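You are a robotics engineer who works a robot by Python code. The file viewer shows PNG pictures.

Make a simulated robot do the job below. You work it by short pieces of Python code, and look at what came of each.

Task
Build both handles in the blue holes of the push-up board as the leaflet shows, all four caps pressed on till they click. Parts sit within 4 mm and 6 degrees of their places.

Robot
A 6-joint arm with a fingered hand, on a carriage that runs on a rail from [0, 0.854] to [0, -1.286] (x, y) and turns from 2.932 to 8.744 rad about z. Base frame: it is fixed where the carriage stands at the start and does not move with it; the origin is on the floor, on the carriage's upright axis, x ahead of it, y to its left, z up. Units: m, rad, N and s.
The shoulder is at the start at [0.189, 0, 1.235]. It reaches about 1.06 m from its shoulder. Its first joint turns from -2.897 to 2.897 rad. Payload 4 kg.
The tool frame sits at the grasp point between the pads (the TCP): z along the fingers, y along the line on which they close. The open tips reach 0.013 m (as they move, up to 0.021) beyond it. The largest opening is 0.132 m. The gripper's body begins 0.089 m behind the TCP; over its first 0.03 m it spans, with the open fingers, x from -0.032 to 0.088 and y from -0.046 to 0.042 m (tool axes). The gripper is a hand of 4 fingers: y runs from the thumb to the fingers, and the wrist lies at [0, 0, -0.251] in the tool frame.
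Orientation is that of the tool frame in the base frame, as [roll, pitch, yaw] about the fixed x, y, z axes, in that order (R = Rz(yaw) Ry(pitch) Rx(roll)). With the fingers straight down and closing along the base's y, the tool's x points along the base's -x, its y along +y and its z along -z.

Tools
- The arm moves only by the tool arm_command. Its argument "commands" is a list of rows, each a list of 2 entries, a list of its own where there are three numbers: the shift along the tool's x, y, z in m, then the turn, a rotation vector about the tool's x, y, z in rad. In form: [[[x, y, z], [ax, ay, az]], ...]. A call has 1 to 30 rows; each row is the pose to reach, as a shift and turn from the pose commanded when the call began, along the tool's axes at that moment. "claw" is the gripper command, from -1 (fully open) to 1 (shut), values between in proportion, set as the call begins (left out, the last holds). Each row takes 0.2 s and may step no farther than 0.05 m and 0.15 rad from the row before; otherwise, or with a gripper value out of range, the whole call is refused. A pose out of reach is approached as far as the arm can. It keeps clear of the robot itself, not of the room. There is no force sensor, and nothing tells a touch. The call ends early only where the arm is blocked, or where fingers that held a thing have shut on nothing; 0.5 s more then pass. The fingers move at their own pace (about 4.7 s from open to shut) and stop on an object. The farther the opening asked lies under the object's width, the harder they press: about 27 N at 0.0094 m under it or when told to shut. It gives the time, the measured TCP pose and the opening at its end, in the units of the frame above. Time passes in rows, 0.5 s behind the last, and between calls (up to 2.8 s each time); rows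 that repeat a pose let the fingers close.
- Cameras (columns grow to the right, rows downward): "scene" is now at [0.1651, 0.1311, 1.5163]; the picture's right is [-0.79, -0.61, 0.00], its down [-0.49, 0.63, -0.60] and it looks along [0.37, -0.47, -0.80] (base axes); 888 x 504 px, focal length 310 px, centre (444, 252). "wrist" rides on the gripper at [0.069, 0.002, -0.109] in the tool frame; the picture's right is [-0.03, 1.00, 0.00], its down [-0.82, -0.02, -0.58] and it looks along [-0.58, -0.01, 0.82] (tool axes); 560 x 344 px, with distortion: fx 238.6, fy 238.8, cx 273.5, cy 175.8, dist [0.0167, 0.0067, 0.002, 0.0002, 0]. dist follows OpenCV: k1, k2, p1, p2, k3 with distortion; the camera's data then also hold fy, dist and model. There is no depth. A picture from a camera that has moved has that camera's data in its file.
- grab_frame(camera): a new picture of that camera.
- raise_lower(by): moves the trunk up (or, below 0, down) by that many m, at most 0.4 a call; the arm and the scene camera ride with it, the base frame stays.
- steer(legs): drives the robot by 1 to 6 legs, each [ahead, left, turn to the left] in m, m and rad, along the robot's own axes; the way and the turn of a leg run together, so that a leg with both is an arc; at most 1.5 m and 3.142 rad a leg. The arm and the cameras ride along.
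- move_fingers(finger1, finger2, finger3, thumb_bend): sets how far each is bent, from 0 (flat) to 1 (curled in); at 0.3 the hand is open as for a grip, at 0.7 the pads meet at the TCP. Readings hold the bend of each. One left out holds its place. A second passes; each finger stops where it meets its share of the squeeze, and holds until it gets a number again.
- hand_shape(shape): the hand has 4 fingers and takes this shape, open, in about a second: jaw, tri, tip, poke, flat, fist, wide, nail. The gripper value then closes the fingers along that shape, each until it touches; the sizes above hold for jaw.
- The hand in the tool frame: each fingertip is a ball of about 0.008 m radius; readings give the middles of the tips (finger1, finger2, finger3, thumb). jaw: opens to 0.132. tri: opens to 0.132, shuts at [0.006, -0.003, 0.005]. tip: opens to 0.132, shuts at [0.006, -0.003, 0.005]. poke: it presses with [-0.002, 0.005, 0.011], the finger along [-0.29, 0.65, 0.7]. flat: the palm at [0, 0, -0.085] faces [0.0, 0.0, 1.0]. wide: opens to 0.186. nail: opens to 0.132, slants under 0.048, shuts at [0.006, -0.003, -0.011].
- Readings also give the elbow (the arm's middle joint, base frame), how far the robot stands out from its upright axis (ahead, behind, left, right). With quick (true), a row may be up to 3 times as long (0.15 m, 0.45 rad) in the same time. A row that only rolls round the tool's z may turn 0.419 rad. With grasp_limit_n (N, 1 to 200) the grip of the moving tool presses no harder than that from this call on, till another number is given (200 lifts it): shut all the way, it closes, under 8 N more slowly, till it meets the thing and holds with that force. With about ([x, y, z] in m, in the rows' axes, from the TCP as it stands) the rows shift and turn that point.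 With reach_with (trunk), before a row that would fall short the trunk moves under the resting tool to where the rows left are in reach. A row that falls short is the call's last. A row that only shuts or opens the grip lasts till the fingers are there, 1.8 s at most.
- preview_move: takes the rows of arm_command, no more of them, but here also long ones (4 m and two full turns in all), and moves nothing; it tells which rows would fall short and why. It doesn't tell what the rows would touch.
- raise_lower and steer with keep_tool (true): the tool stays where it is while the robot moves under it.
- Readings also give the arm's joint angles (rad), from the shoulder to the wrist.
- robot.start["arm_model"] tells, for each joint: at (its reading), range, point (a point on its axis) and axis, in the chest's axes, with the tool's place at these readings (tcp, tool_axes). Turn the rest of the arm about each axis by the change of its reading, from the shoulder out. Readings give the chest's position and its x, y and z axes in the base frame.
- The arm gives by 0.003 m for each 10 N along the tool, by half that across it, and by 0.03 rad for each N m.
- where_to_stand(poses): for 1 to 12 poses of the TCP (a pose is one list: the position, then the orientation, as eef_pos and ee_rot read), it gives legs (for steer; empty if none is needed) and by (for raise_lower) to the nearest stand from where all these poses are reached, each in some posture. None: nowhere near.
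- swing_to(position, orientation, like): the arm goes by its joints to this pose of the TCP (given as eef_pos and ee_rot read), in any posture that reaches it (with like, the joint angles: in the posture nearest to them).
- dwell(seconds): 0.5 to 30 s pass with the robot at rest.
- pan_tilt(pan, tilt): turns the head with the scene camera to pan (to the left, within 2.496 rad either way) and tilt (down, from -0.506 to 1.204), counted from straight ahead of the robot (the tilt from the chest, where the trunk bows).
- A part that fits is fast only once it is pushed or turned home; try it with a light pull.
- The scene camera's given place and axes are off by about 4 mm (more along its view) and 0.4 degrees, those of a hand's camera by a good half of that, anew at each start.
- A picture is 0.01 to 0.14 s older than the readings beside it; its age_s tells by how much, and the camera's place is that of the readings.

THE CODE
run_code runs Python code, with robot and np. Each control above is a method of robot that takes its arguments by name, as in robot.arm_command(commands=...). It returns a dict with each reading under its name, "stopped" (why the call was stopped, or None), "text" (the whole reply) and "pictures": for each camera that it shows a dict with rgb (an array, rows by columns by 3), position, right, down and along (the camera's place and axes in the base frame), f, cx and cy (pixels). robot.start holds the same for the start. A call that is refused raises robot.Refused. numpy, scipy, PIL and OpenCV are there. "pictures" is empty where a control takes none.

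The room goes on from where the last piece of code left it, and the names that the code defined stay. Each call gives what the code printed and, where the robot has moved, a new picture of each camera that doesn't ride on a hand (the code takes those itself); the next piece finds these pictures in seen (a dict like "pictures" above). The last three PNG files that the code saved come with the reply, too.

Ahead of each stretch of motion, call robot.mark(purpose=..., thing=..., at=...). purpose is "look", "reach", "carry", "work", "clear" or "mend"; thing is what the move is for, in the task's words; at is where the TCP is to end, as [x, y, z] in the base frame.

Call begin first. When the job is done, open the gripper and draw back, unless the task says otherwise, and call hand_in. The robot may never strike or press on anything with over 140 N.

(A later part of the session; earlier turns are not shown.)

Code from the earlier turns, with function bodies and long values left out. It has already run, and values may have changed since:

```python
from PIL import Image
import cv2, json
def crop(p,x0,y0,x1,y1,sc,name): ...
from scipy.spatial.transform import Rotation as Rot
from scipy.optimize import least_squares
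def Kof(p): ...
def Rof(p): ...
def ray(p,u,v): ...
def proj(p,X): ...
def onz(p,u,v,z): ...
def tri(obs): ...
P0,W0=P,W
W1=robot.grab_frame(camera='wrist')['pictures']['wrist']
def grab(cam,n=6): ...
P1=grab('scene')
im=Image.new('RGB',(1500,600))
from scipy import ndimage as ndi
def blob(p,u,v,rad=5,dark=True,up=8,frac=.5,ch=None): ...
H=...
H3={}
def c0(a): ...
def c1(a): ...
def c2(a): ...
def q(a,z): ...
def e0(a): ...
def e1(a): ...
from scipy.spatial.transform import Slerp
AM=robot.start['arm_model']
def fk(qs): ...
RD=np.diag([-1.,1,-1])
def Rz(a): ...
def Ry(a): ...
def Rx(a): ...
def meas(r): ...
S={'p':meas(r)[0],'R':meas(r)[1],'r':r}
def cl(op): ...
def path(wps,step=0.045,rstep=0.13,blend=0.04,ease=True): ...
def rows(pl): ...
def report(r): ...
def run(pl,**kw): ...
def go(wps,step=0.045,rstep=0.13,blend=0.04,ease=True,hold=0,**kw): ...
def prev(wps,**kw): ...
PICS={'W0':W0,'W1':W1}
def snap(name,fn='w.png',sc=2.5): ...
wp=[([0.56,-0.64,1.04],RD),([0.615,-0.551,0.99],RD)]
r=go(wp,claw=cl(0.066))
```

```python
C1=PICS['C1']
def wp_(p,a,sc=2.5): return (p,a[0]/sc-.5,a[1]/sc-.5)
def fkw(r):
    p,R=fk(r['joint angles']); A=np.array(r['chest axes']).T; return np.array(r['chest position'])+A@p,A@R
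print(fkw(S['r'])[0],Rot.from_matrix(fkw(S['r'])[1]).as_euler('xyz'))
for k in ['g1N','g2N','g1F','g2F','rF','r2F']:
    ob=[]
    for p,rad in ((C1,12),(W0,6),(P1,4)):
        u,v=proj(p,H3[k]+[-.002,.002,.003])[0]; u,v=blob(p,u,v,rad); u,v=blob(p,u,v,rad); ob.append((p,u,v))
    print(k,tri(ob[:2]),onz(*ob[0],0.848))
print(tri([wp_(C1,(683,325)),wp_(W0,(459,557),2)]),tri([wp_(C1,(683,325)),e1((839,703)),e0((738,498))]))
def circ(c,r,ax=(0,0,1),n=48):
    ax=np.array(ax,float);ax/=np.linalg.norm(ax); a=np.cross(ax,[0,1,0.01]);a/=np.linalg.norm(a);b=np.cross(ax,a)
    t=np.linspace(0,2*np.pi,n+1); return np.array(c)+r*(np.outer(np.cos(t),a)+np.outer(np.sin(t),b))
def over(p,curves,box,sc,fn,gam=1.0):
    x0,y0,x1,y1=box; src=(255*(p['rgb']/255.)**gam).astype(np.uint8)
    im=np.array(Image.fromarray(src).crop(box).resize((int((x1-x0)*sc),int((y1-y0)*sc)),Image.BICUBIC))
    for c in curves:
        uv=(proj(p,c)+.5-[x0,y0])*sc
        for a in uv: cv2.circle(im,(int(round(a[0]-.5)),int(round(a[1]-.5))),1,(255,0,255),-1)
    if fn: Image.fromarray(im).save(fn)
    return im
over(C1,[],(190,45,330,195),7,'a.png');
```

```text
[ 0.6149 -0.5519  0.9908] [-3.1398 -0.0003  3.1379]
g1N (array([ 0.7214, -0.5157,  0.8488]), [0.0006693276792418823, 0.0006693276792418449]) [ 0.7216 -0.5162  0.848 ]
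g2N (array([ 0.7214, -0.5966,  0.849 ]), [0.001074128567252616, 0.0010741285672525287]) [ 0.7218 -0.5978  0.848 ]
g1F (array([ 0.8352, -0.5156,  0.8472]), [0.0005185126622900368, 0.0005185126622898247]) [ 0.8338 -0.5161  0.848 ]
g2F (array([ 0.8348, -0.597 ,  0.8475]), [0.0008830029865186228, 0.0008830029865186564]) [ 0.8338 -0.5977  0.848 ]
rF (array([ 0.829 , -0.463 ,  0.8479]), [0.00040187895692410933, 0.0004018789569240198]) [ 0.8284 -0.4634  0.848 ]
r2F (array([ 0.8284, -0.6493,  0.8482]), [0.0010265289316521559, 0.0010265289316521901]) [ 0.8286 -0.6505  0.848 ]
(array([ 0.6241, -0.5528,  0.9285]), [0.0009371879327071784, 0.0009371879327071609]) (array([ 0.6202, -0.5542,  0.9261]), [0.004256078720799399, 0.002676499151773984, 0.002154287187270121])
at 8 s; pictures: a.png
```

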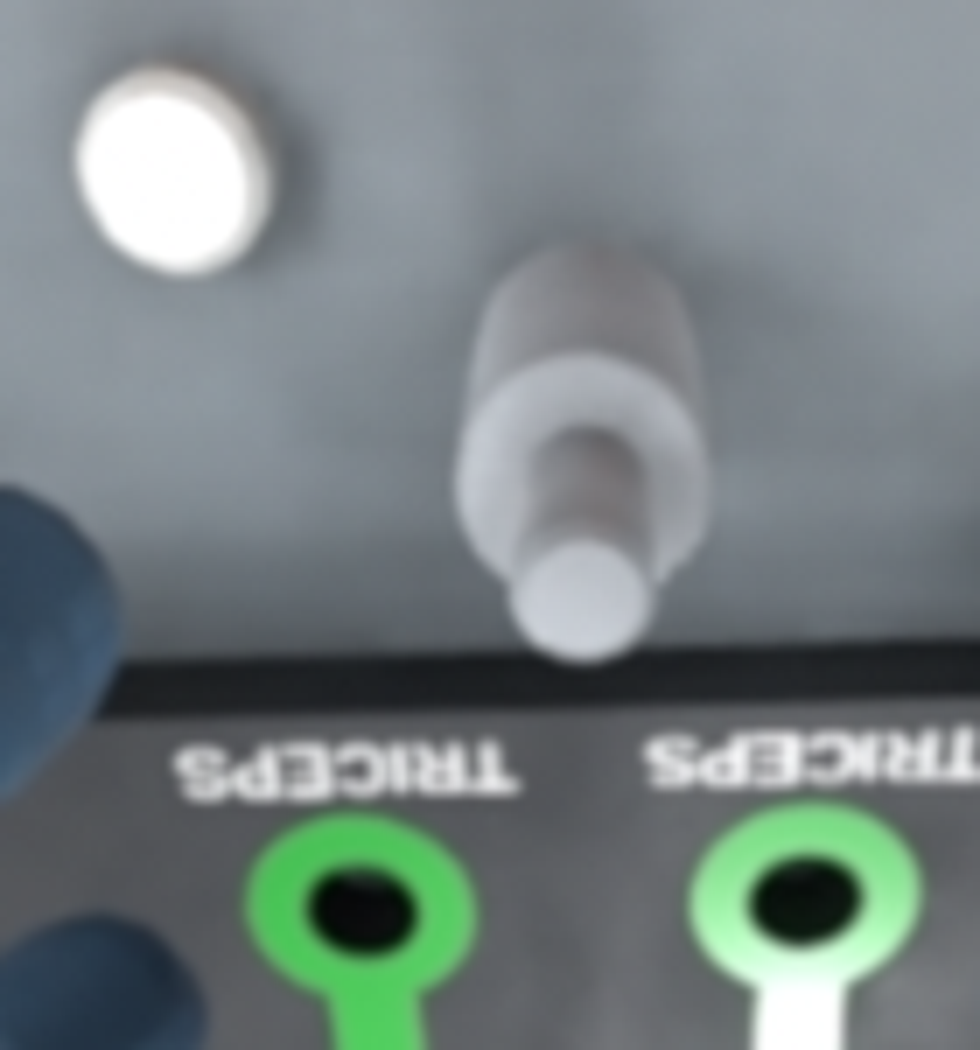

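```python
def sph(p,c,r): 
    d=c-p['position']; D=np.linalg.norm(d); return circ(c-d*r*r/D/D,r*np.sqrt(1-r*r/D/D),d)
def tipcur(p,tips,r=0.008): return [sph(p,p['tcp']+p['R']@np.array(t),r) for t in tips]
W0['tcp'],W0['R']=meas(robot.start); W0['tips']=robot.start['fingertips']; C1['tips']=S['r']['fingertips']
over(C1,tipcur(C1,C1['tips']),(130,100,430,230),5,'a.png',.7);
over(W0,tipcur(W0,W0['tips']),(70,95,490,225),3.7,'b.png',.7);
print(C1['R'].T@Rof(C1).T); print(W0['R'].T@Rof(W0).T)
P2=grab('scene'); P2['tcp'],P2['R']=C1['tcp'],C1['R']
over(P2,tipcur(P2,C1['tips']),(440,190,530,300),9,'c.png',.7);
```

```text
[[-0.0246 -0.817  -0.5762]
 [ 0.9997 -0.019  -0.0157]
 [ 0.0019 -0.5764  0.8172]]
[[-0.0257 -0.8169 -0.5762]
 [ 0.9997 -0.0214 -0.0143]
 [-0.0007 -0.5763  0.8172]]
at 8 s; pictures: a.png, b.png, c.png
```

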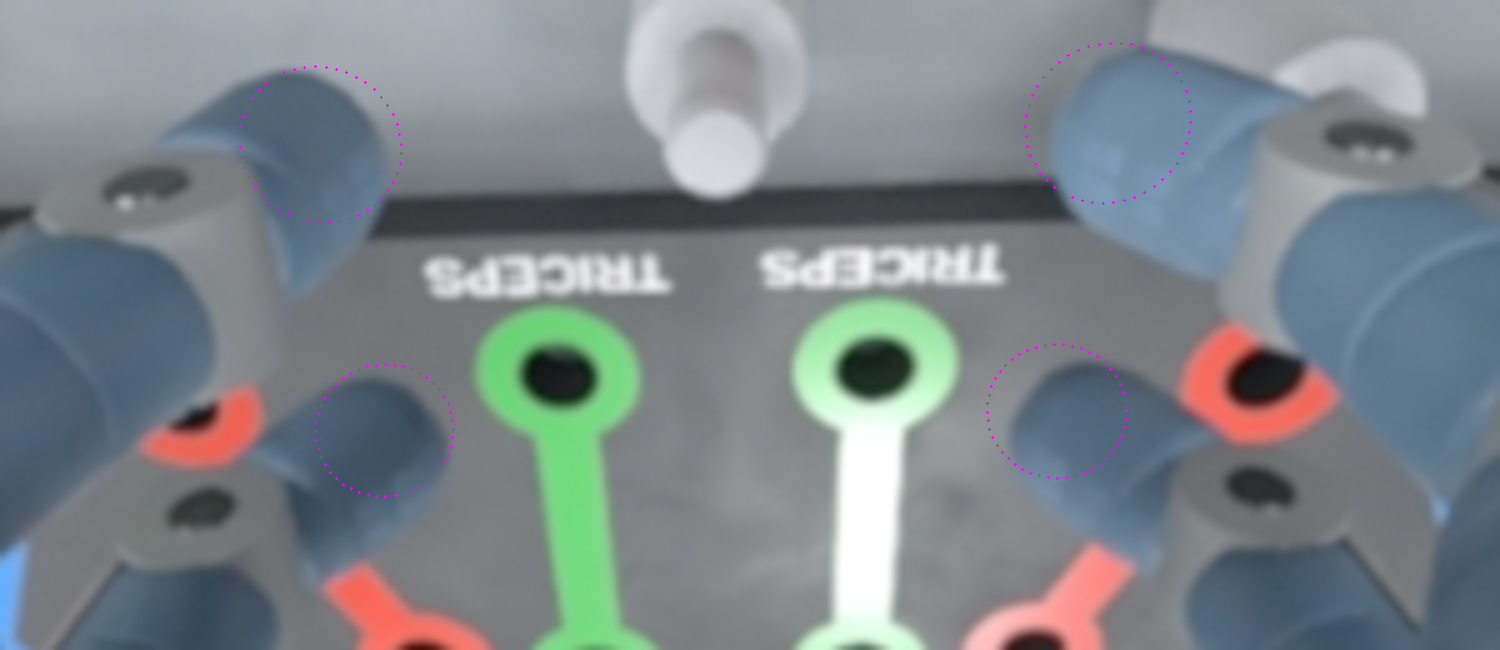

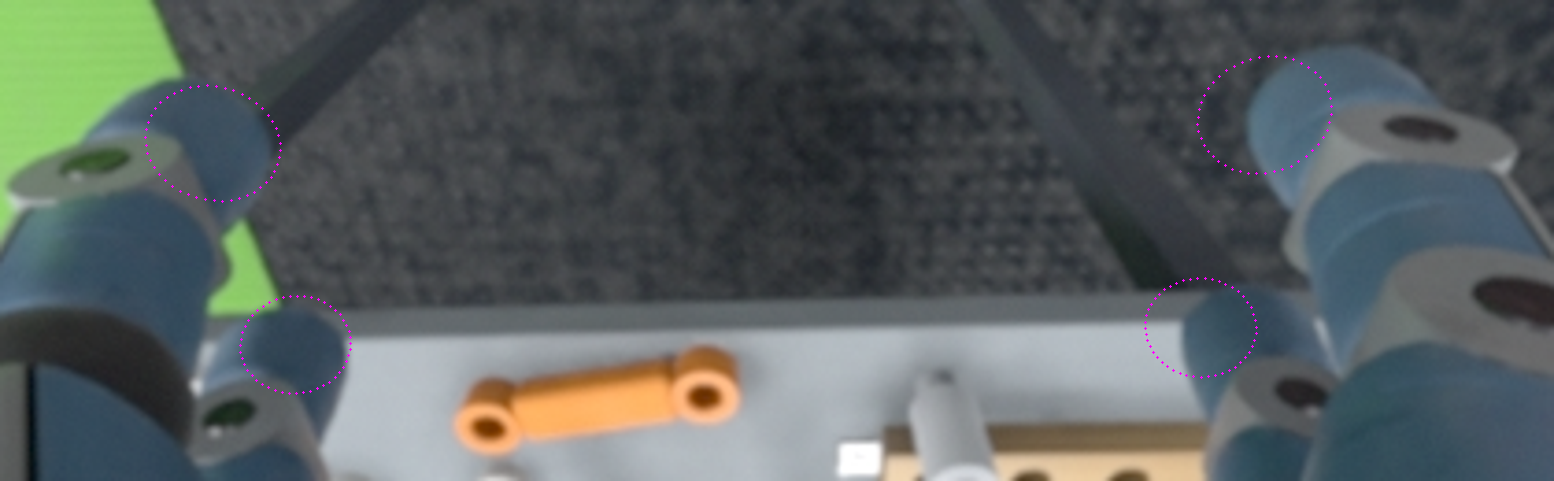

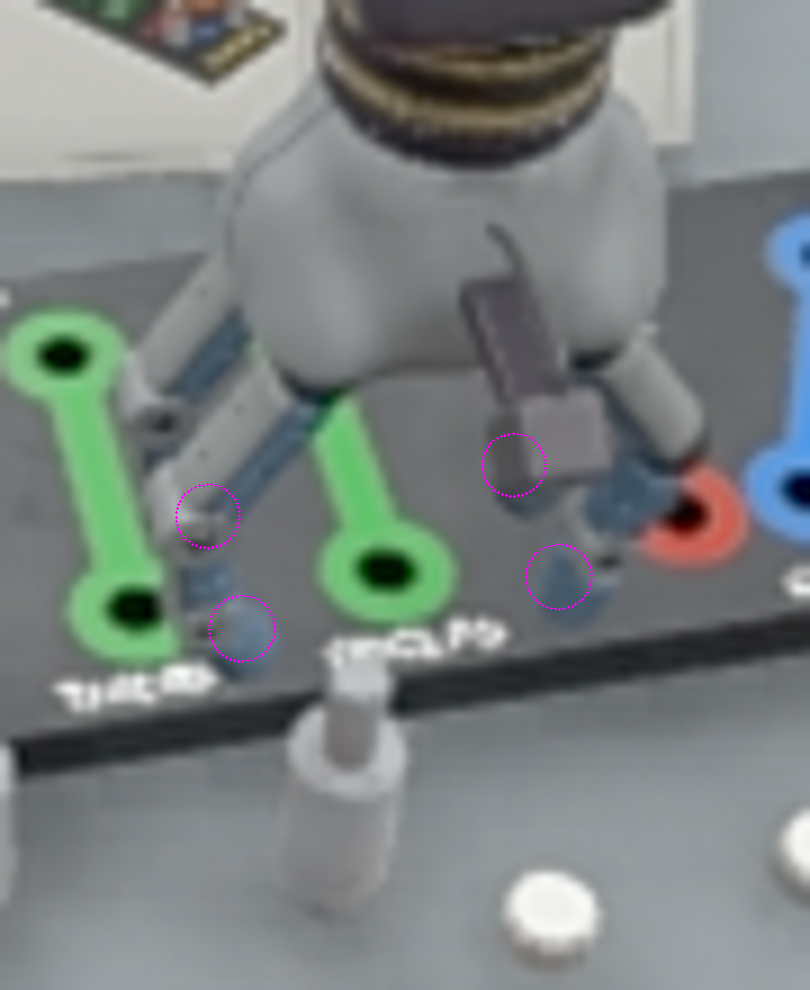

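```python
r=go([([0.622,-0.5522,0.925],RD)],step=0.035)
C2=snap('C2'); C2['tips']=r['fingertips']; print(fkw(r)[0],r['fingertips'])
```

```text
t 9.4 cmd [ 0.622  -0.5522  0.925 ] meas [ 0.6222 -0.5535  0.925 ] d_mm [ 0.2 -1.3 -0. ] drot [ 0.0016 -0.001  -0.0046] open 0.0655 bend [0.5, 0.5, 0.5, 0.5] stop None
C2 cam in tool [ 0.0687  0.0011 -0.1091] in cmd [ 0.0686 -0.0001 -0.109 ]
[ 0.6208 -0.5532  0.9247] [[0.0186, 0.0401, 0.0053], [-0.0177, 0.0398, 0.0049], [-0.0189, -0.0411, 0.0051], [0.0176, -0.0413, 0.0066]]
at 9 s; pictures: scene, w.png
```

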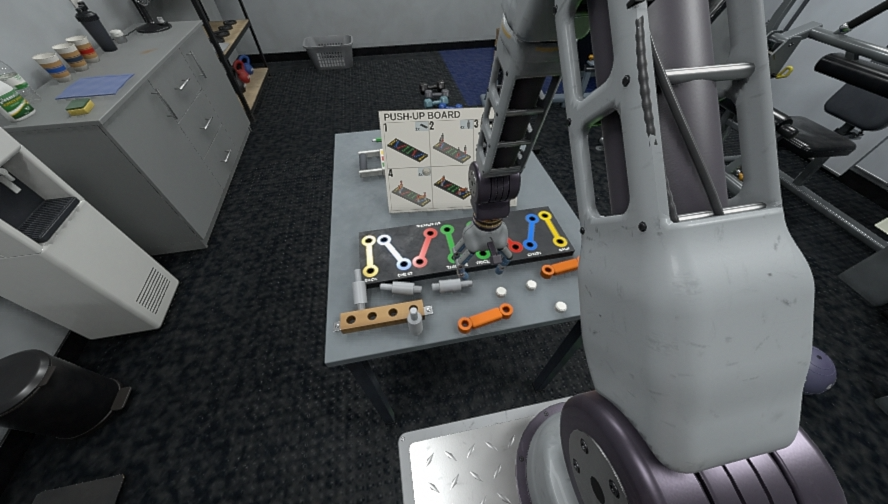

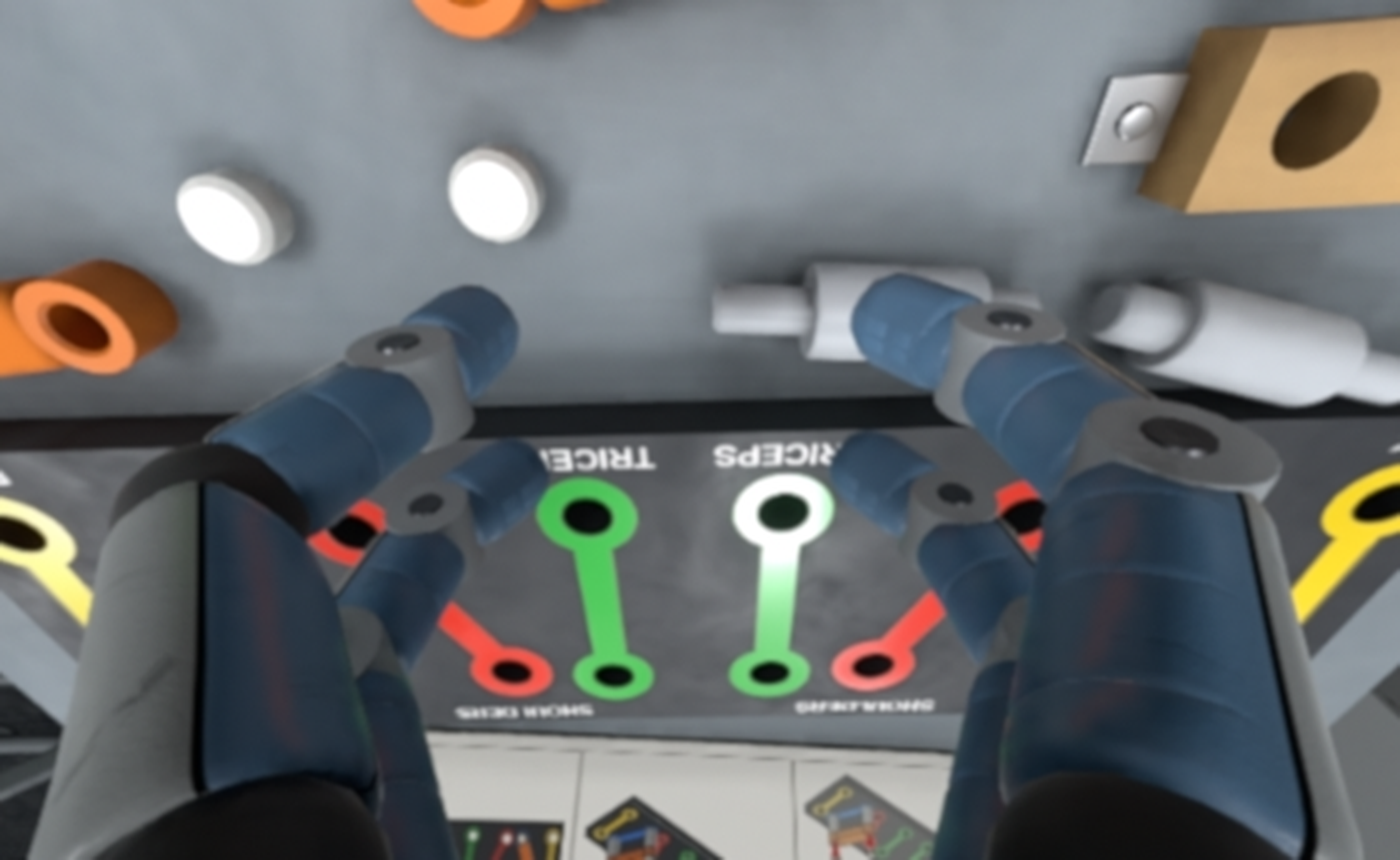

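```python
P3=grab('scene'); C3=snap('C3',None); C3['tips']=C2['tips']
crop(P3,325,230,525,350,7,'a.png')
over(C3,[],(260,60,560,200),5,'b.png');
```

```text
C3 cam in tool [ 0.0686  0.0009 -0.1089] in cmd [ 0.0685 -0.0003 -0.1088]
at 10 s; pictures: a.png, b.png
```

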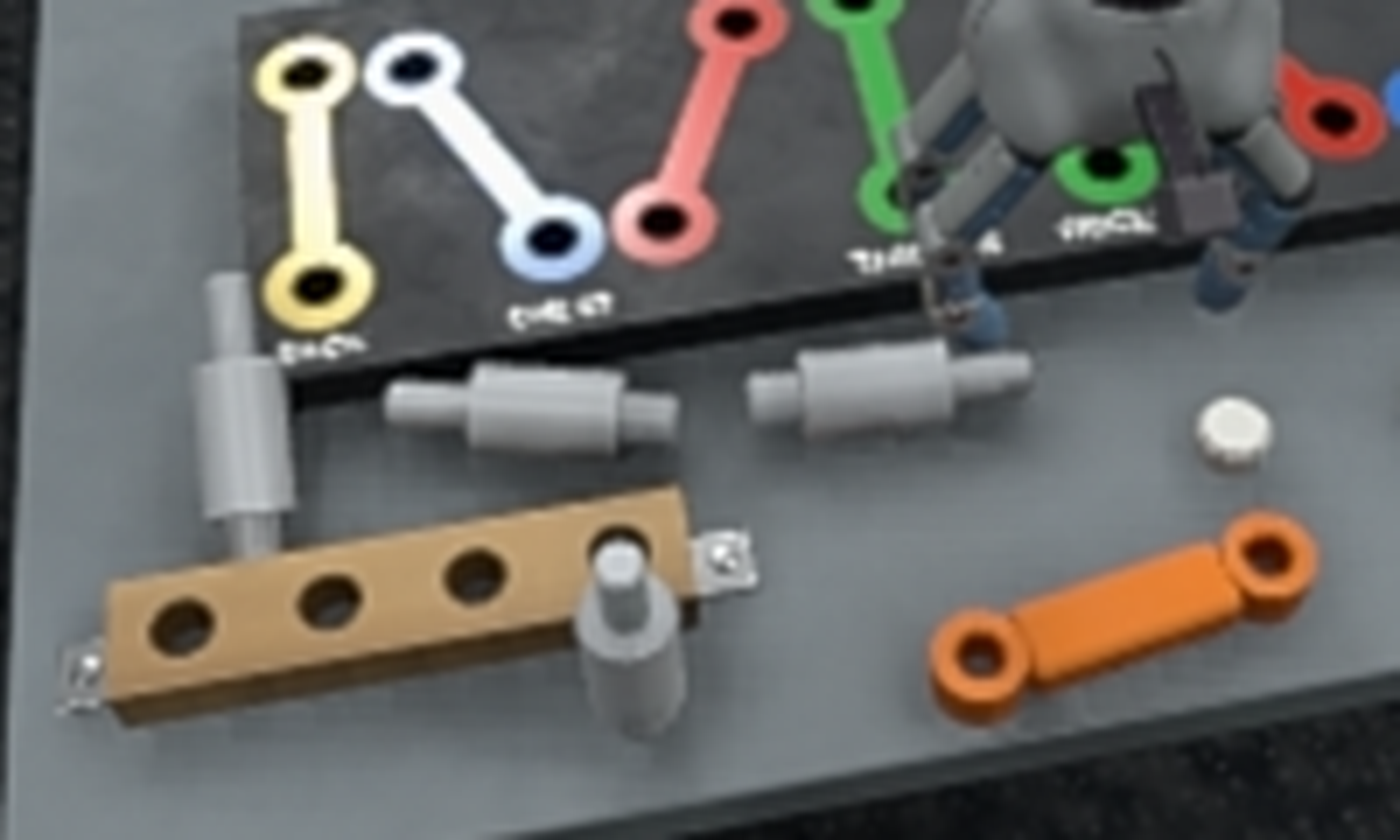

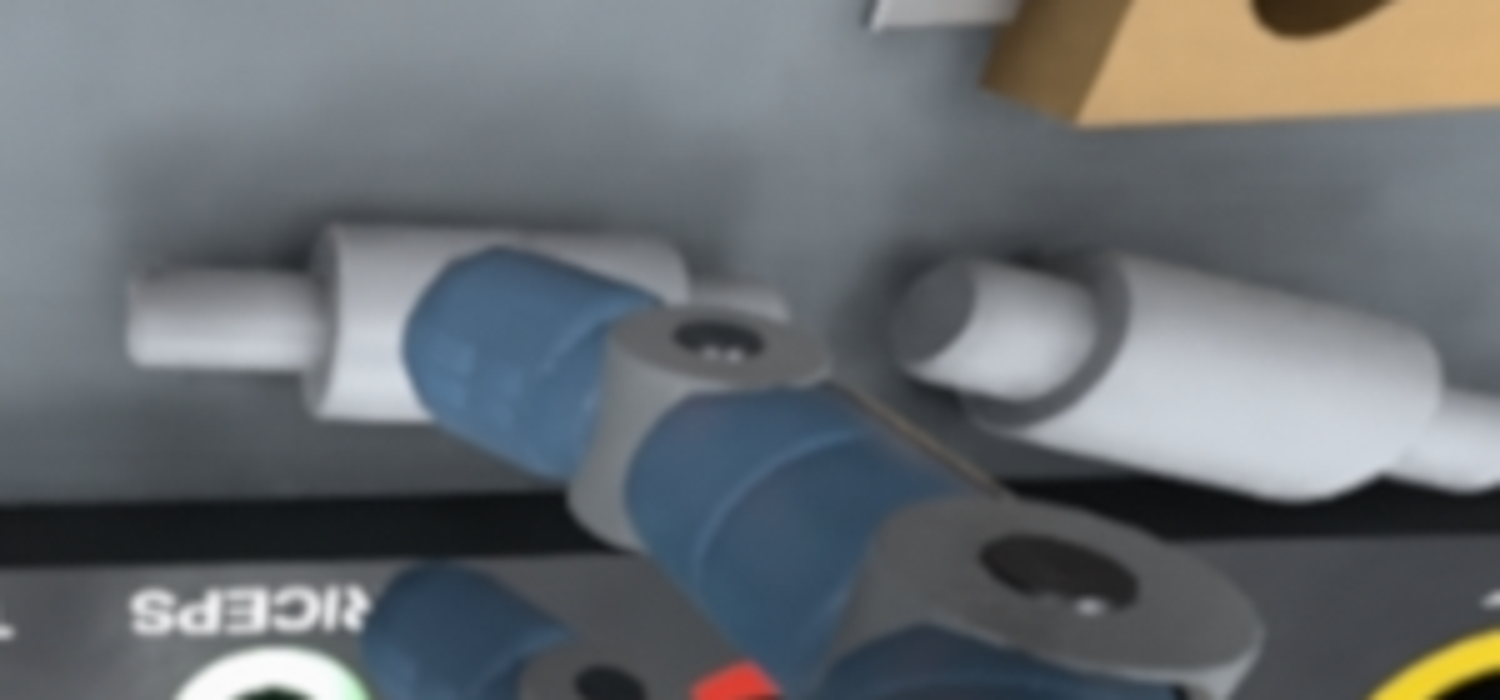

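```python
W1['tcp'],W1['R']=np.array([0.3029,-1.0198,1.0588]),Rot.from_euler('xyz',[3.14,0.001,3.137]).as_matrix()
OBS={}
def addobs(name,p,keys,rad,X=None,show=None):
    o={}
    for k in keys:
        u,v=proj(cam(p) if X is None else p,HB[k] if X is None else X[k])[0]
        try:
            u,v=blob(p,u,v,rad); u,v=blob(p,u,v,rad); o[k]=(u,v)
        except Exception as e: print('skip',name,k)
    OBS.setdefault(name,{}).update(o); PICS[name]=p
Hw={k:v+[0.007,0.001,0.003] for k,v in H3.items()}
addobs('P0',P0,H3.keys(),4,H3); addobs('P1',P1,H3.keys(),4,H3)
addobs('W0',W0,['yN','yF','bN','bF','rN','rF','g1N','g1F','g2N','g2F','r2F','r2N'],6,Hw)
addobs('W1',W1,['y2N','y2F','b2F'],6,Hw)
addobs('C1',C1,['g1N','g2N','g1F','g2F','rF','r2F'],11,Hw)
addobs('C2',C2,['g1N','g2N'],14,Hw);addobs('C2',C2,['g1F','g2F','rF','r2F'],10,Hw)
def mount():
    ws=[p for p in PICS.values() if 'dist' in p]
    return np.mean([p['R'].T@(p['position']-p['tcp']) for p in ws],0),Rot.from_matrix([p['R'].T@Rof(p).T for p in ws]).mean().as_matrix()
MT,MR=mount()
def tool(p):
    R2=Rof(p).T@MR.T; R=Rot.from_matrix([R2,p['R']]).mean().as_matrix()
    return (p['tcp']+p['position']-R@MT)/2,R
CAL={'w':np.zeros(6),'s':np.zeros(6)}
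def cam(p,cal=None,dp=None):
    cal=cal or CAL; q=dict(p); dp=p.get('dp',np.zeros(6)) if dp is None else dp
    if 'dist' in p:
        t,R=tool(p); t=t+dp[:3]; R=Rot.from_rotvec(dp[3:]).as_matrix()@R; q['tcp'],q['R']=t,R
        pos=t+R@(MT+cal['w'][:3]); Rc=R@MR@Rot.from_rotvec(cal['w'][3:]).as_matrix()
    else:
        Rc=Rot.from_rotvec(dp[3:]).as_matrix()@Rof(p).T; pos=p['position']+dp[:3]+Rc@cal['s'][:3]; Rc=Rc@Rot.from_rotvec(cal['s'][3:]).as_matrix()
    q['position']=pos; q['right'],q['down'],q['along']=Rc.T; return q
HB=dict(Hw)
def BA(verbose=True):
    global MT,MR
    MT,MR=mount(); ks=list(H3); ns=list(OBS)
    def un(x):
        return {'w':x[:6],'s':x[6:12]},{k:np.r_[x[13+2*i:15+2*i],x[12]] for i,k in enumerate(ks)},x[45:].reshape(-1,6)
    def f(x):
        cal,X,dp=un(x); res=[x[:3]/.002,x[3:6]/.004,x[6:9]/.004,x[9:12]/.007]
        for n,d in zip(ns,dp):
            c=cam(PICS[n],cal,d); o=OBS[n]
            res+= [d[:3]/.0004,d[3:]/.001,((proj(c,[X[k] for k in o])-np.array(list(o.values())))/.2).ravel()]
        return np.concatenate(res)
    x0=np.r_[CAL['w'],CAL['s'],HB['yN'][2],np.ravel([HB[k][:2] for k in ks]),np.zeros(6*len(ns))]
    s=least_squares(f,x0,x_scale=1e-3,loss='soft_l1',f_scale=2); cal,X,dp=un(s.x); CAL.update(cal); HB.update(X)
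    sd=np.sqrt(np.diag(np.linalg.inv(s.jac.T@s.jac)))
    print('w',cal['w'],sd[:6]);print('s',cal['s'],'z',s.x[12],sd[12])
    for n,d in zip(ns,dp):
        PICS[n]['dp']=d; o=OBS[n]; e=proj(cam(PICS[n]),[X[k] for k in o])-np.array(list(o.values()))
        if verbose: print(n,np.round(d*1e3,1),'rms',round(float(np.sqrt((e**2).mean())),2),'max',round(float(abs(e).max()),2))
    for k in ['bN','bF','b2N','b2F']: print(k,X[k])
    print(np.linalg.norm(X['bN']-X['bF']),np.linalg.norm(X['b2N']-X['b2F']),np.linalg.norm(X['yN']-X['y2N']))
BA()
def cc(o): return (cam(o[0]),)+tuple(o[1:])
print('A',tri([cc(e0((695,670))),cc(e1((573,881))),cc(wp_(W0,(669,487),2))]))
print('C was',tri([cc(wp_(C1,(683,325))),cc(e1((839,703))),cc(e0((738,498))),cc(wp_(W0,(459,557),2))]))
over(cam(C1),tipcur(cam(C1),C1['tips']),(130,100,430,230),5,'a.png',.7);
```

```text
w [ 0.0008 -0.0003  0.0005 -0.0028 -0.0024  0.0014] [0.0015 0.0015 0.0018 0.0017 0.0016 0.0015]
s [ 0.0003 -0.0022 -0.0006  0.0044 -0.0006 -0.0074] z 0.8525396303745402 0.002041570046896946
P0 [-0.   0.   0.   0.3 -0.1 -0.3] rms 0.11 max 0.47
P1 [ 0.  -0.   0.  -0.4 -0.2  0.4] rms 0.05 max 0.19
W0 [ 0.1 -0.   0.  -0.1 -0.1 -0.2] rms 0.06 max 0.14
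W1 [ 0.  -0.   0.   0.  -0.1 -0. ] rms 0.03 max 0.05
C1 [ 0.   0.1 -0.1  0.2  0.1  0.1] rms 0.02 max 0.04
C2 [-0.1 -0.1 -0.  -0.2 -0.  -0.1] rms 0.03 max 0.07
bN [ 0.7235 -0.3757  0.8525]
bF [ 0.8236 -0.3294  0.8525]
b2N [ 0.723  -0.74    0.8525]
b2F [ 0.8229 -0.7868  0.8525]
0.11029691481925075 0.11025407787272921 0.5446689209228267
A (array([ 0.5323, -0.3816,  0.9318]), [0.00025940030863867193, 0.00041042033484060635, 0.0003656573788839009])
C was (array([ 0.6207, -0.554 ,  0.9326]), [0.0003997336967666852, 0.0006831427166390543, 0.0013211500189386218, 0.0009997807497367061])
at 10 s; pictures: a.png
```

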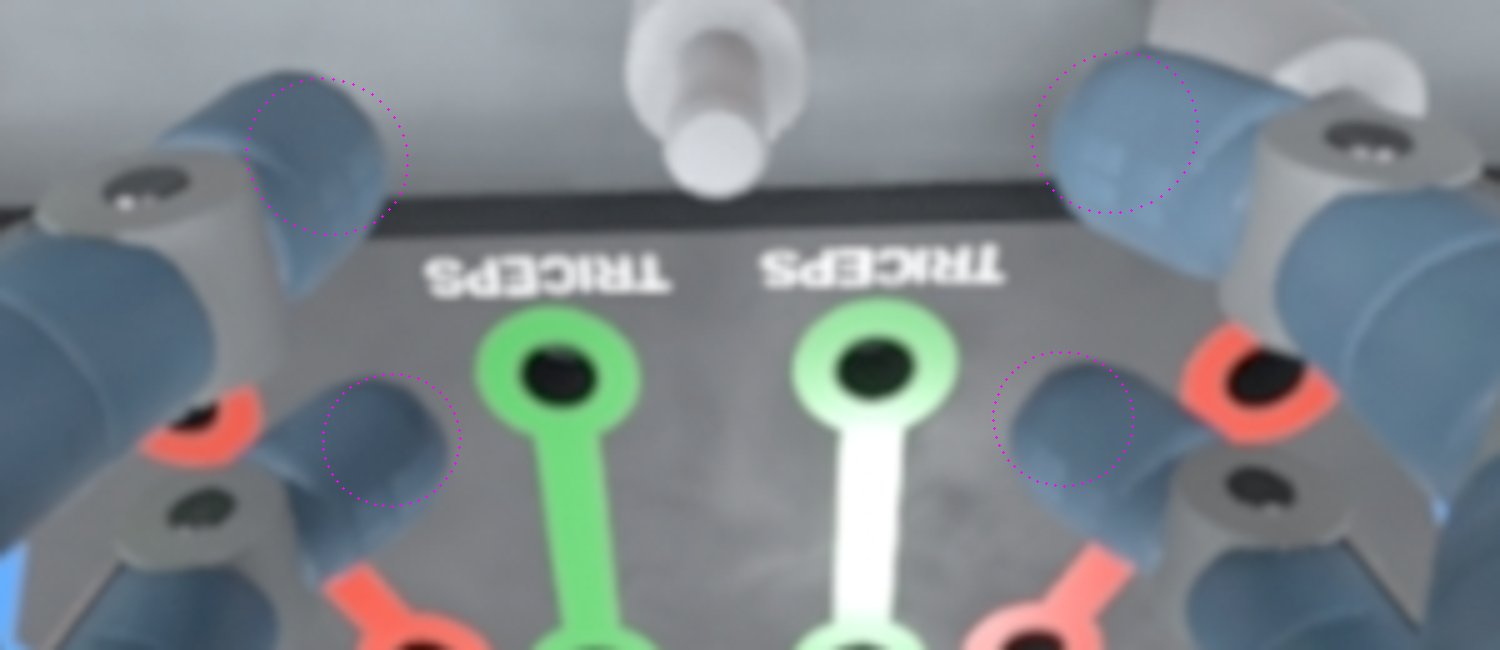

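```python
P3['dp']=P1['dp']; C3['dp']=C2['dp']
def a3(a): return (cam(P3),325+a[0]/7-.5,230+a[1]/7-.5)
def w3(a): return (cam(C3),260+a[0]/5-.5,60+a[1]/5-.5)
print('Ctip',tri([a3((1028,368)),w3((133,318))]))
print('Cbt',tri([a3((948,381)),w3((322,320))]))
print('Bbot',tri([a3((678,420)),w3((935,316))]))
print('Bbb',tri([a3((620,413)),w3((1045,338))]))
for n,a in [('Ctip',(1028,368)),('Cbt',(948,381)),('Cbb',(803,394)),('Cbot',(750,398)),('Bbot',(678,420)),('Bbb',(620,413)),('Bbt',(470,405)),('Btip',(387,400))]: print(n,onz(*a3(a),0.843))
for a in [(0,565),(350,556),(1300,535)]: print('boardtopedge',onz(*w3(a),0.8525))
for z in (0.823,0.826,0.829):print('boardbot',onz(*w3((0,503)),z),onz(*w3((350,495)),z))
print('rack top corner',tri([a3((681,486)),w3((1076,125))]), 'bottom',onz(*w3((980,85)),0.826))
print('rack FL',onz(*a3((106,583)),0.85),'board FL',onz(*a3((240,18)),0.8525),onz(*a3((300,382)),0.8525))
for n,o in [('tip',[c0((117,123)),c1((723,95)),c2((1258,540))]),('bt',[c0((195,203)),c1((740,220)),c2((1257,395))]),('bb',[c0((322,338)),c1((758,433)),c2((1273,125))])]: print('L',n,tri([cc(x) for x in o]))
PD=dict(r0=0.009,l0=0.022,r1=0.016,l1=0.053,r2=0.0075,l2=0.031)
def postcur(c,ax,D=None):
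    D=D or PD; ax=np.array(ax,float); ax/=np.linalg.norm(ax); c=np.array(c); h=D['l1']/2
    return [circ(c+ax*s,r,ax) for s,r in [(-h-D['l0'],D['r0']),(-h,D['r0']),(-h,D['r1']),(h,D['r1']),(h,D['r2']),(h+D['l2'],D['r2'])]]
```

```text
Ctip (array([ 0.6332, -0.5443,  0.8445]), [0.0003950441033441092, 0.00039504410334419474])
Cbt (array([ 0.6338, -0.513 ,  0.845 ]), [0.00028616229750044996, 0.00028616229750032463])
Bbot (array([ 0.6369, -0.4113,  0.8443]), [0.0002588394976878257, 0.0002588394976879114])
Bbb (array([ 0.6429, -0.3909,  0.8442]), [0.0009045431908890247, 0.0009045431908888655])
Ctip [ 0.6346 -0.5444  0.843 ]
Cbt [ 0.6348 -0.5135  0.843 ]
Cbb [ 0.6397 -0.459   0.843 ]
Cbot [ 0.6418 -0.4392  0.843 ]
Bbot [ 0.6375 -0.4114  0.843 ]
Bbb [ 0.6447 -0.3908  0.843 ]
Bbt [ 0.6591 -0.3366  0.843 ]
Btip [ 0.6674 -0.3065  0.843 ]
boardtopedge [ 0.677  -0.5695  0.8525]
boardtopedge [ 0.6771 -0.5051  0.8525]
boardtopedge [ 0.6776 -0.3388  0.8525]
boardbot [ 0.6818 -0.5712  0.823 ] [ 0.6821 -0.499   0.823 ]
boardbot [ 0.6799 -0.5709  0.826 ] [ 0.6803 -0.4998  0.826 ]
boardbot [ 0.6781 -0.5707  0.829 ] [ 0.6784 -0.5005  0.829 ]
rack top corner (array([ 0.6049, -0.4077,  0.8509]), [0.00030351573910470455, 0.0003035157391045275]) bottom [ 0.6053 -0.4059  0.826 ]
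rack FL [ 0.6057 -0.2067  0.85  ] board FL [ 0.8669 -0.2597  0.8525] [ 0.675  -0.2765  0.8525]
L tip (array([ 0.7032, -0.2568,  0.8847]), [0.0015216399673063903, 0.0007265999831223661, 0.0008762508673204994])
L bt (array([ 0.6753, -0.2573,  0.8694]), [0.0014373994460323315, 0.00021242162153350456, 0.0013974716594259478])
L bb (array([ 0.6275, -0.2555,  0.843 ]), [0.0006030947144351197, 0.0007929183962070692, 0.0012273705395287118])
at 10 s; pictures: none, as the robot has not moved
```

```python
S['p']=S['p']+[0,-0.0013,0]; S['R']=Rz(np.degrees(-0.004))@S['R']
robot.mark(purpose='reach',thing='standing post',at=[0.532,-0.382,0.89])
r=go([([0.60,-0.51,0.98],RD),([0.545,-0.405,0.985],RD),([0.5323,-0.3816,0.965],RD)],blend=0.025)
A1=snap('A1'); A1['tips']=r['fingertips']; print(fkw(r)[0],r['joint angles'])
```

```text
t 11.6 cmd [ 0.5323 -0.3816  0.965 ] meas [ 0.5308 -0.382   0.9669] d_mm [-1.5 -0.4  1.9] drot [-0.0006  0.001   0.0046] open 0.0656 bend [0.5, 0.5, 0.5, 0.5] stop None
A1 cam in tool [ 0.0698  0.0021 -0.1085] in cmd [ 0.0712  0.0014 -0.1105]
[ 0.5298 -0.3822  0.9665] [-0.468, 0.553, 0.0, 2.358, -0.002, 0.232, -1.11]
at 12 s; pictures: scene, w.png
```

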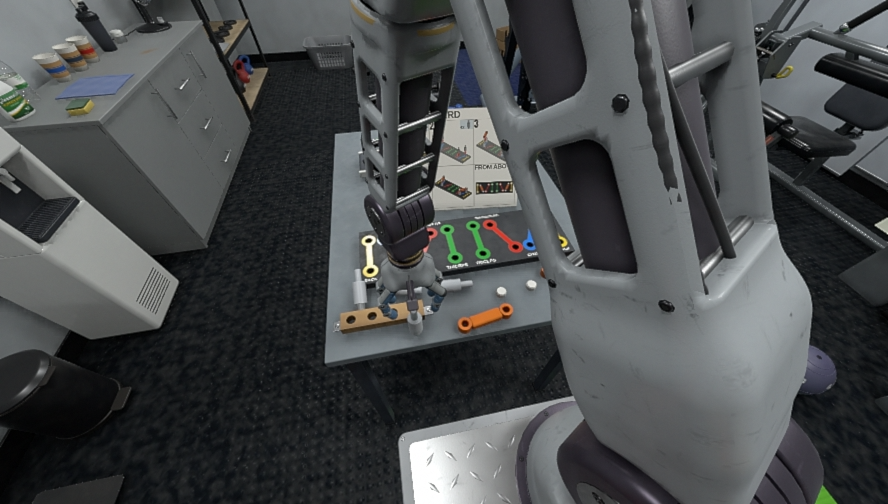

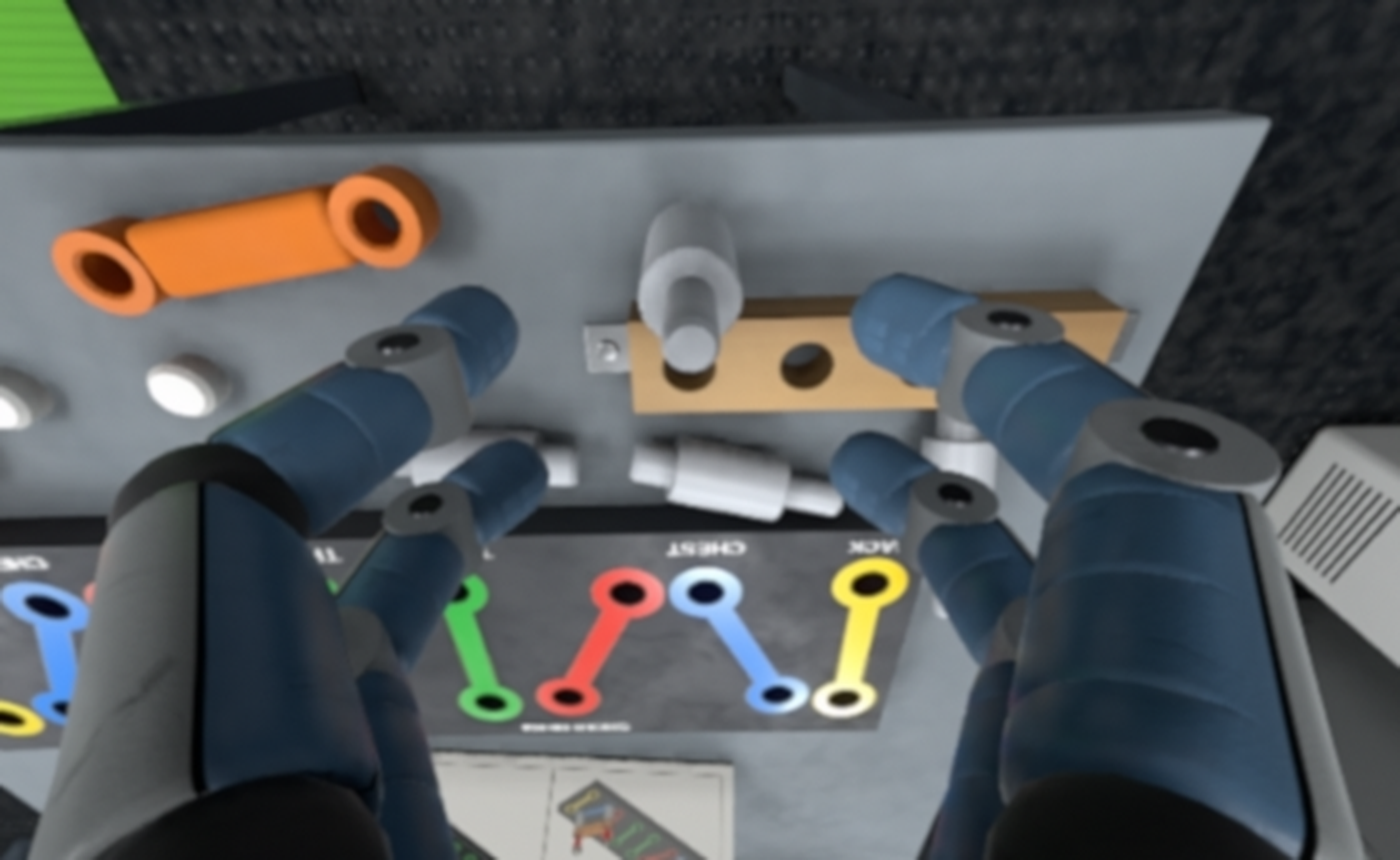

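```python
A1b=grab('wrist',2); print(A1b['position']-A1['position'])
addobs('A1',A1,['yN','yF','bN','bF','rN','rF','g1F','b2N'],10); BA()
cA=cam(A1)
X,e=tri([cc(e0((695,670))),cc(e1((573,881))),cc(wp_(W0,(669,487),2)),wp_(cA,(690,348))]); print(X,e,onz(*wp_(cA,(690,348)),X[2]))
PD=dict(r0=0.009,l0=0.020,r1=0.0155,l1=0.055,r2=0.007,l2=0.030)
over(cA,postcur([X[0],X[1],X[2]-0.0575],[0,0,1])+postcur([0.651,-0.364,0.844],[.265,.964,0]),(235,70,345,215),7,'a.png');
```

```text
[0. 0. 0.]
w [ 0.0008 -0.0004  0.0005 -0.0027 -0.0026  0.0011] [0.0015 0.0015 0.0018 0.0016 0.0014 0.0013]
s [ 0.0001 -0.0022 -0.0006  0.0043 -0.0005 -0.0076] z 0.8524342412774768 0.001993497832344832
P0 [-0.   0.   0.   0.3 -0.1 -0.3] rms 0.13 max 0.58
P1 [ 0.  -0.   0.  -0.4 -0.2  0.4] rms 0.04 max 0.1
W0 [-0.   0.   0.1  0.1 -0.  -0.1] rms 0.05 max 0.17
W1 [ 0.  -0.   0.   0.  -0.1 -0. ] rms 0.03 max 0.05
C1 [ 0.   0.2 -0.1  0.2  0.1  0.1] rms 0.03 max 0.05
C2 [-0.1 -0.1 -0.  -0.1 -0.  -0.1] rms 0.03 max 0.06
A1 [ 0.  -0.1  0.  -0.2 -0.2 -0. ] rms 0.05 max 0.09
bN [ 0.7234 -0.3757  0.8524]
bF [ 0.8235 -0.3293  0.8524]
b2N [ 0.7232 -0.7399  0.8524]
b2F [ 0.823  -0.7868  0.8524]
0.11034472444828079 0.11024899127510497 0.5450007576755074
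[ 0.5324 -0.3815  0.9317] [0.00031603675367173825, 0.00039750803621678633, 0.00043450736834047633, 0.00013148292314243477] [ 0.5325 -0.3814  0.9317]
at 12 s; pictures: a.png
```

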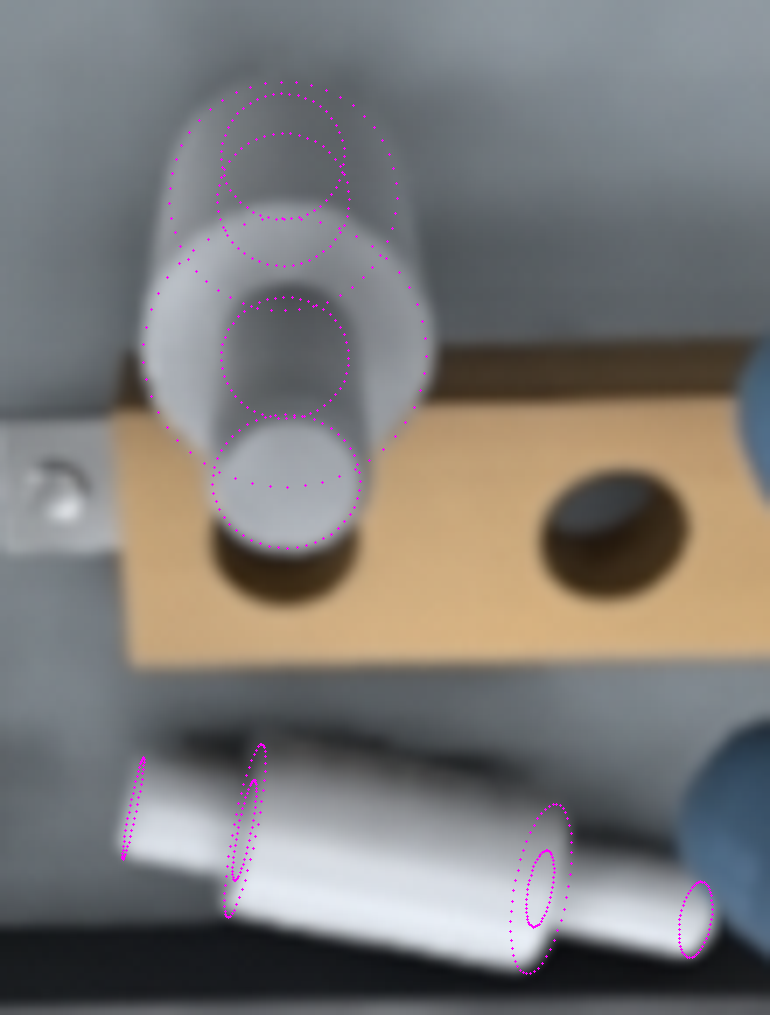

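```python
PD=dict(r0=0.0093,l0=0.020,r1=0.016,l1=0.055,r2=0.0075,l2=0.031)
r=go([([0.5326,-0.3814,0.886],RD)],step=0.03,claw=cl(0.036))
A2=snap('A2','a.png',2); A2['tips']=r['fingertips']
```

```text
t 13.1 cmd [ 0.5326 -0.3814  0.886 ] meas [ 0.5324 -0.3808  0.8859] d_mm [-0.2  0.6 -0.1] drot [-0.0006  0.001   0.0036] open 0.0356 bend [0.59, 0.59, 0.59, 0.59] stop None
A2 cam in tool [ 0.0696  0.0006 -0.1095] in cmd [ 0.0697  0.001  -0.1095]
at 13 s; pictures: scene, a.png
```

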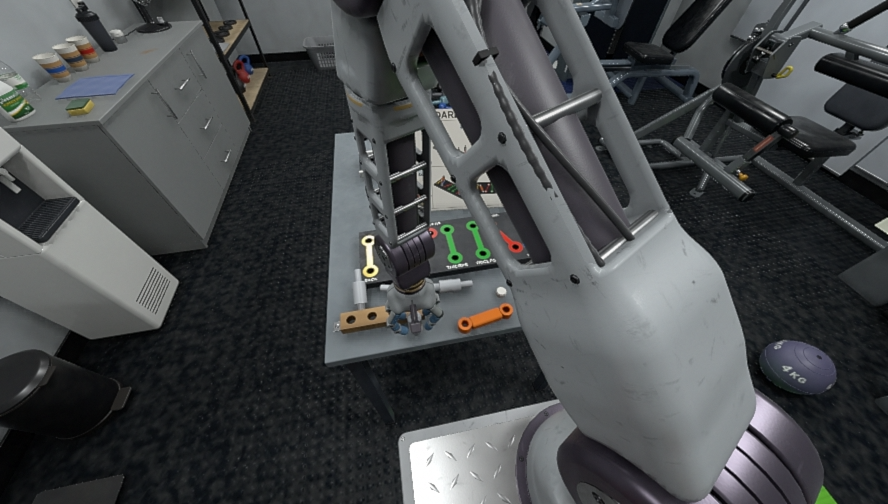

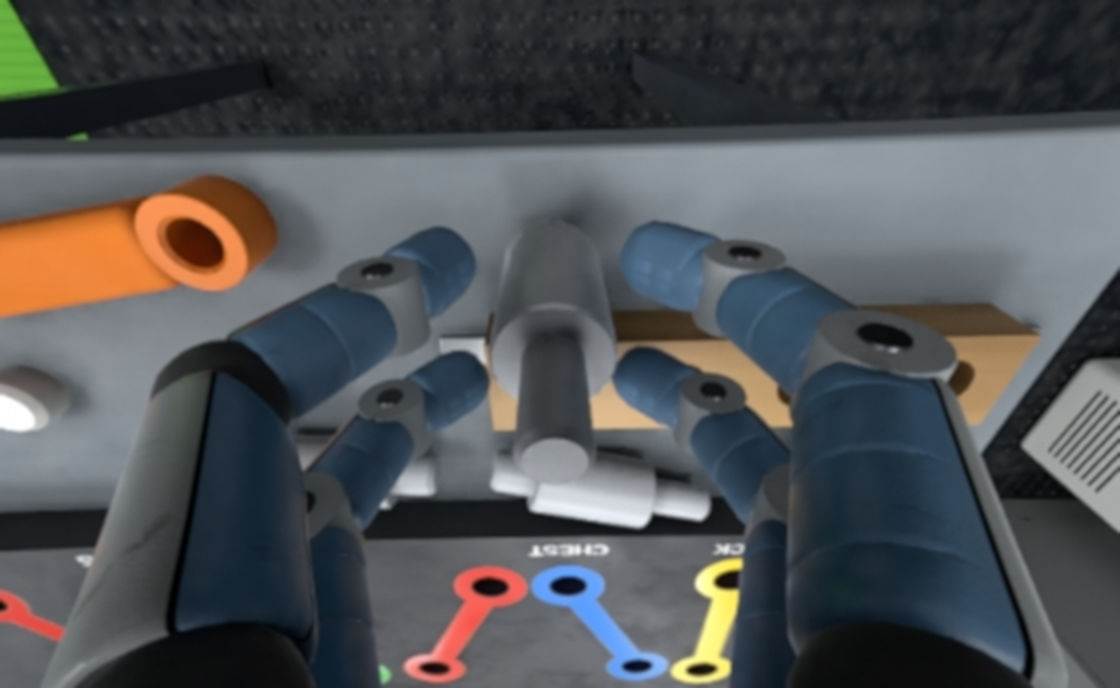

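```python
def hold(n=1,**kw): return run([(S['p'],S['R'])]*n,**kw)
r=hold(1,claw=1,grasp_limit_n=16); print(r['text'])
A3=snap('A3','a.png',2); A3['tips']=r['fingertips']
```

```text
t 15.3 cmd [ 0.5326 -0.3814  0.886 ] meas [ 0.5324 -0.3808  0.8858] d_mm [-0.2  0.6 -0.2] drot [-0.0006  0.001   0.0036] open 0.0084 bend [0.71, 0.69, 0.66, 0.68] stop None
clock: 15.3
eef_pos: [0.5324, -0.3808, 0.8858]
ee_rot: [-3.141, -0.001, -3.138]
opening: 0.0084
shape: jaw
bend: [0.71, 0.69, 0.66, 0.68]
fingertips: [[0.0175, 0.0045, 0.0042], [-0.0178, 0.0114, 0.0039], [-0.018, -0.0147, 0.0058], [0.019, -0.0084, 0.003]]
joint angles: [-0.468, 0.77, 0.0, 2.32, 0.005, 0.051, -1.117]
elbow: [0.4813, -0.4072, 1.5101]
joints allow a turn about the tool's z of: [4.189, -2.094]
trunk travel left (down, up): [-0.549, 0.079]
robot x, y, heading: [-0.0001, -0.5524, -0.011]
stands out: [0.591, 0.3, 1.636, 0.965]
chest position: [0.1887, -0.5525, 1.235]
chest axes: [[1.0, -0.0045, 0.0], [0.0045, 1.0, 0.0], [0.0, 0.0, 1.0]]
head pan, tilt: [-0.202, 0.881]
A3 cam in tool [ 0.0696  0.0005 -0.1095] in cmd [ 0.0697  0.0009 -0.1094]
at 15 s; pictures: scene, a.png
```

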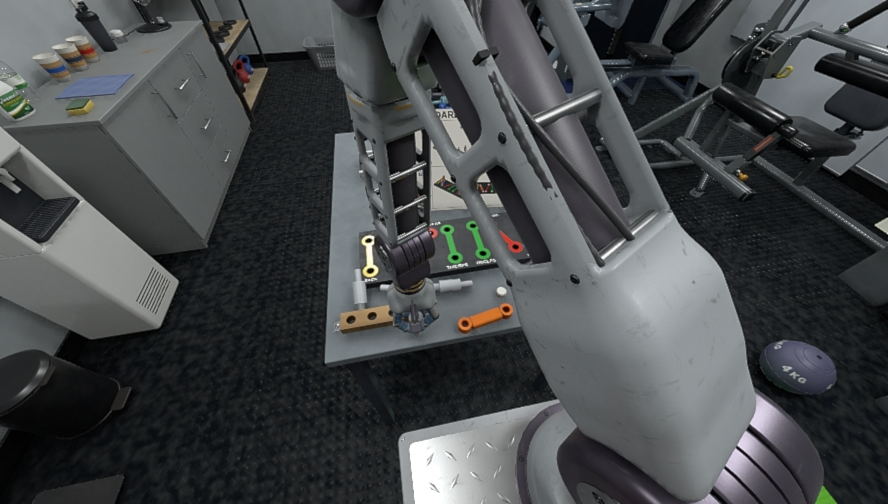

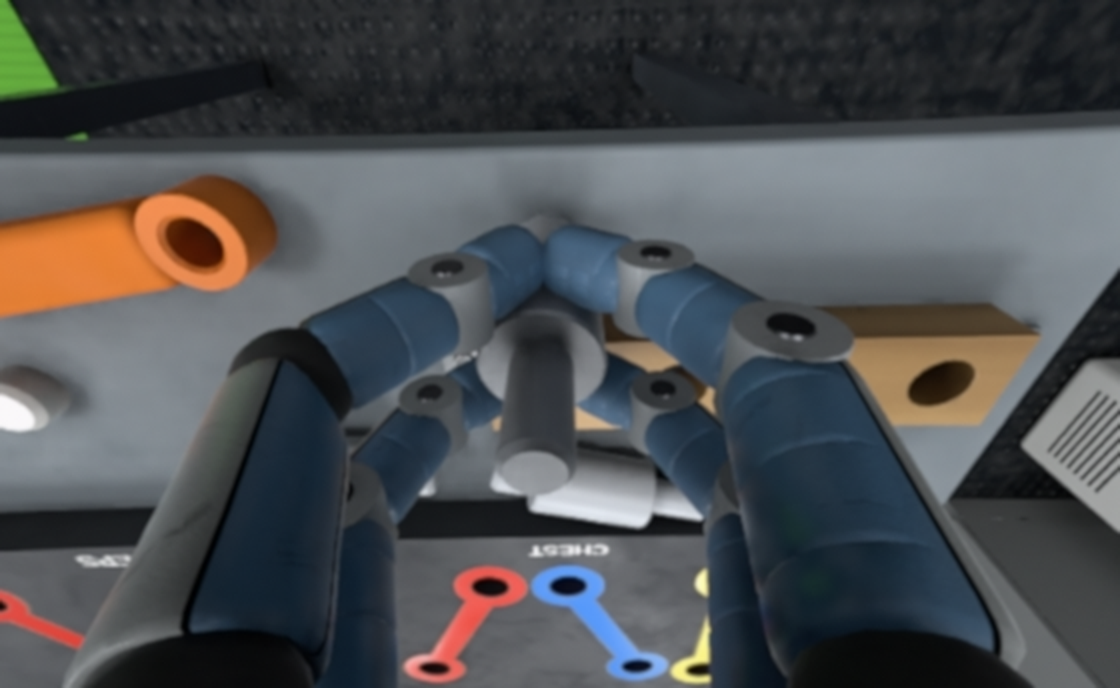

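```python
robot.mark(purpose='carry',thing='post to the far right blue hole',at=[0.823,-0.787,0.891])
r=go([([0.5326,-0.3814,0.903],RD)],step=0.015)
A4=snap('A4','a.png',2); A4['tips']=r['fingertips']; print(r['fingertips'])
```

```text
t 16.3 cmd [ 0.5326 -0.3814  0.903 ] meas [ 0.532  -0.3818  0.9035] d_mm [-0.6 -0.4  0.5] drot [-0.0006  0.001   0.0036] open 0.0084 bend [0.71, 0.69, 0.66, 0.68] stop None
A4 cam in tool [ 0.0684  0.0025 -0.1096] in cmd [ 0.0689  0.0019 -0.1102]
[[0.0175, 0.0045, 0.0042], [-0.0178, 0.0114, 0.0039], [-0.018, -0.0147, 0.0058], [0.019, -0.0084, 0.003]]
at 16 s; pictures: scene, a.png
```

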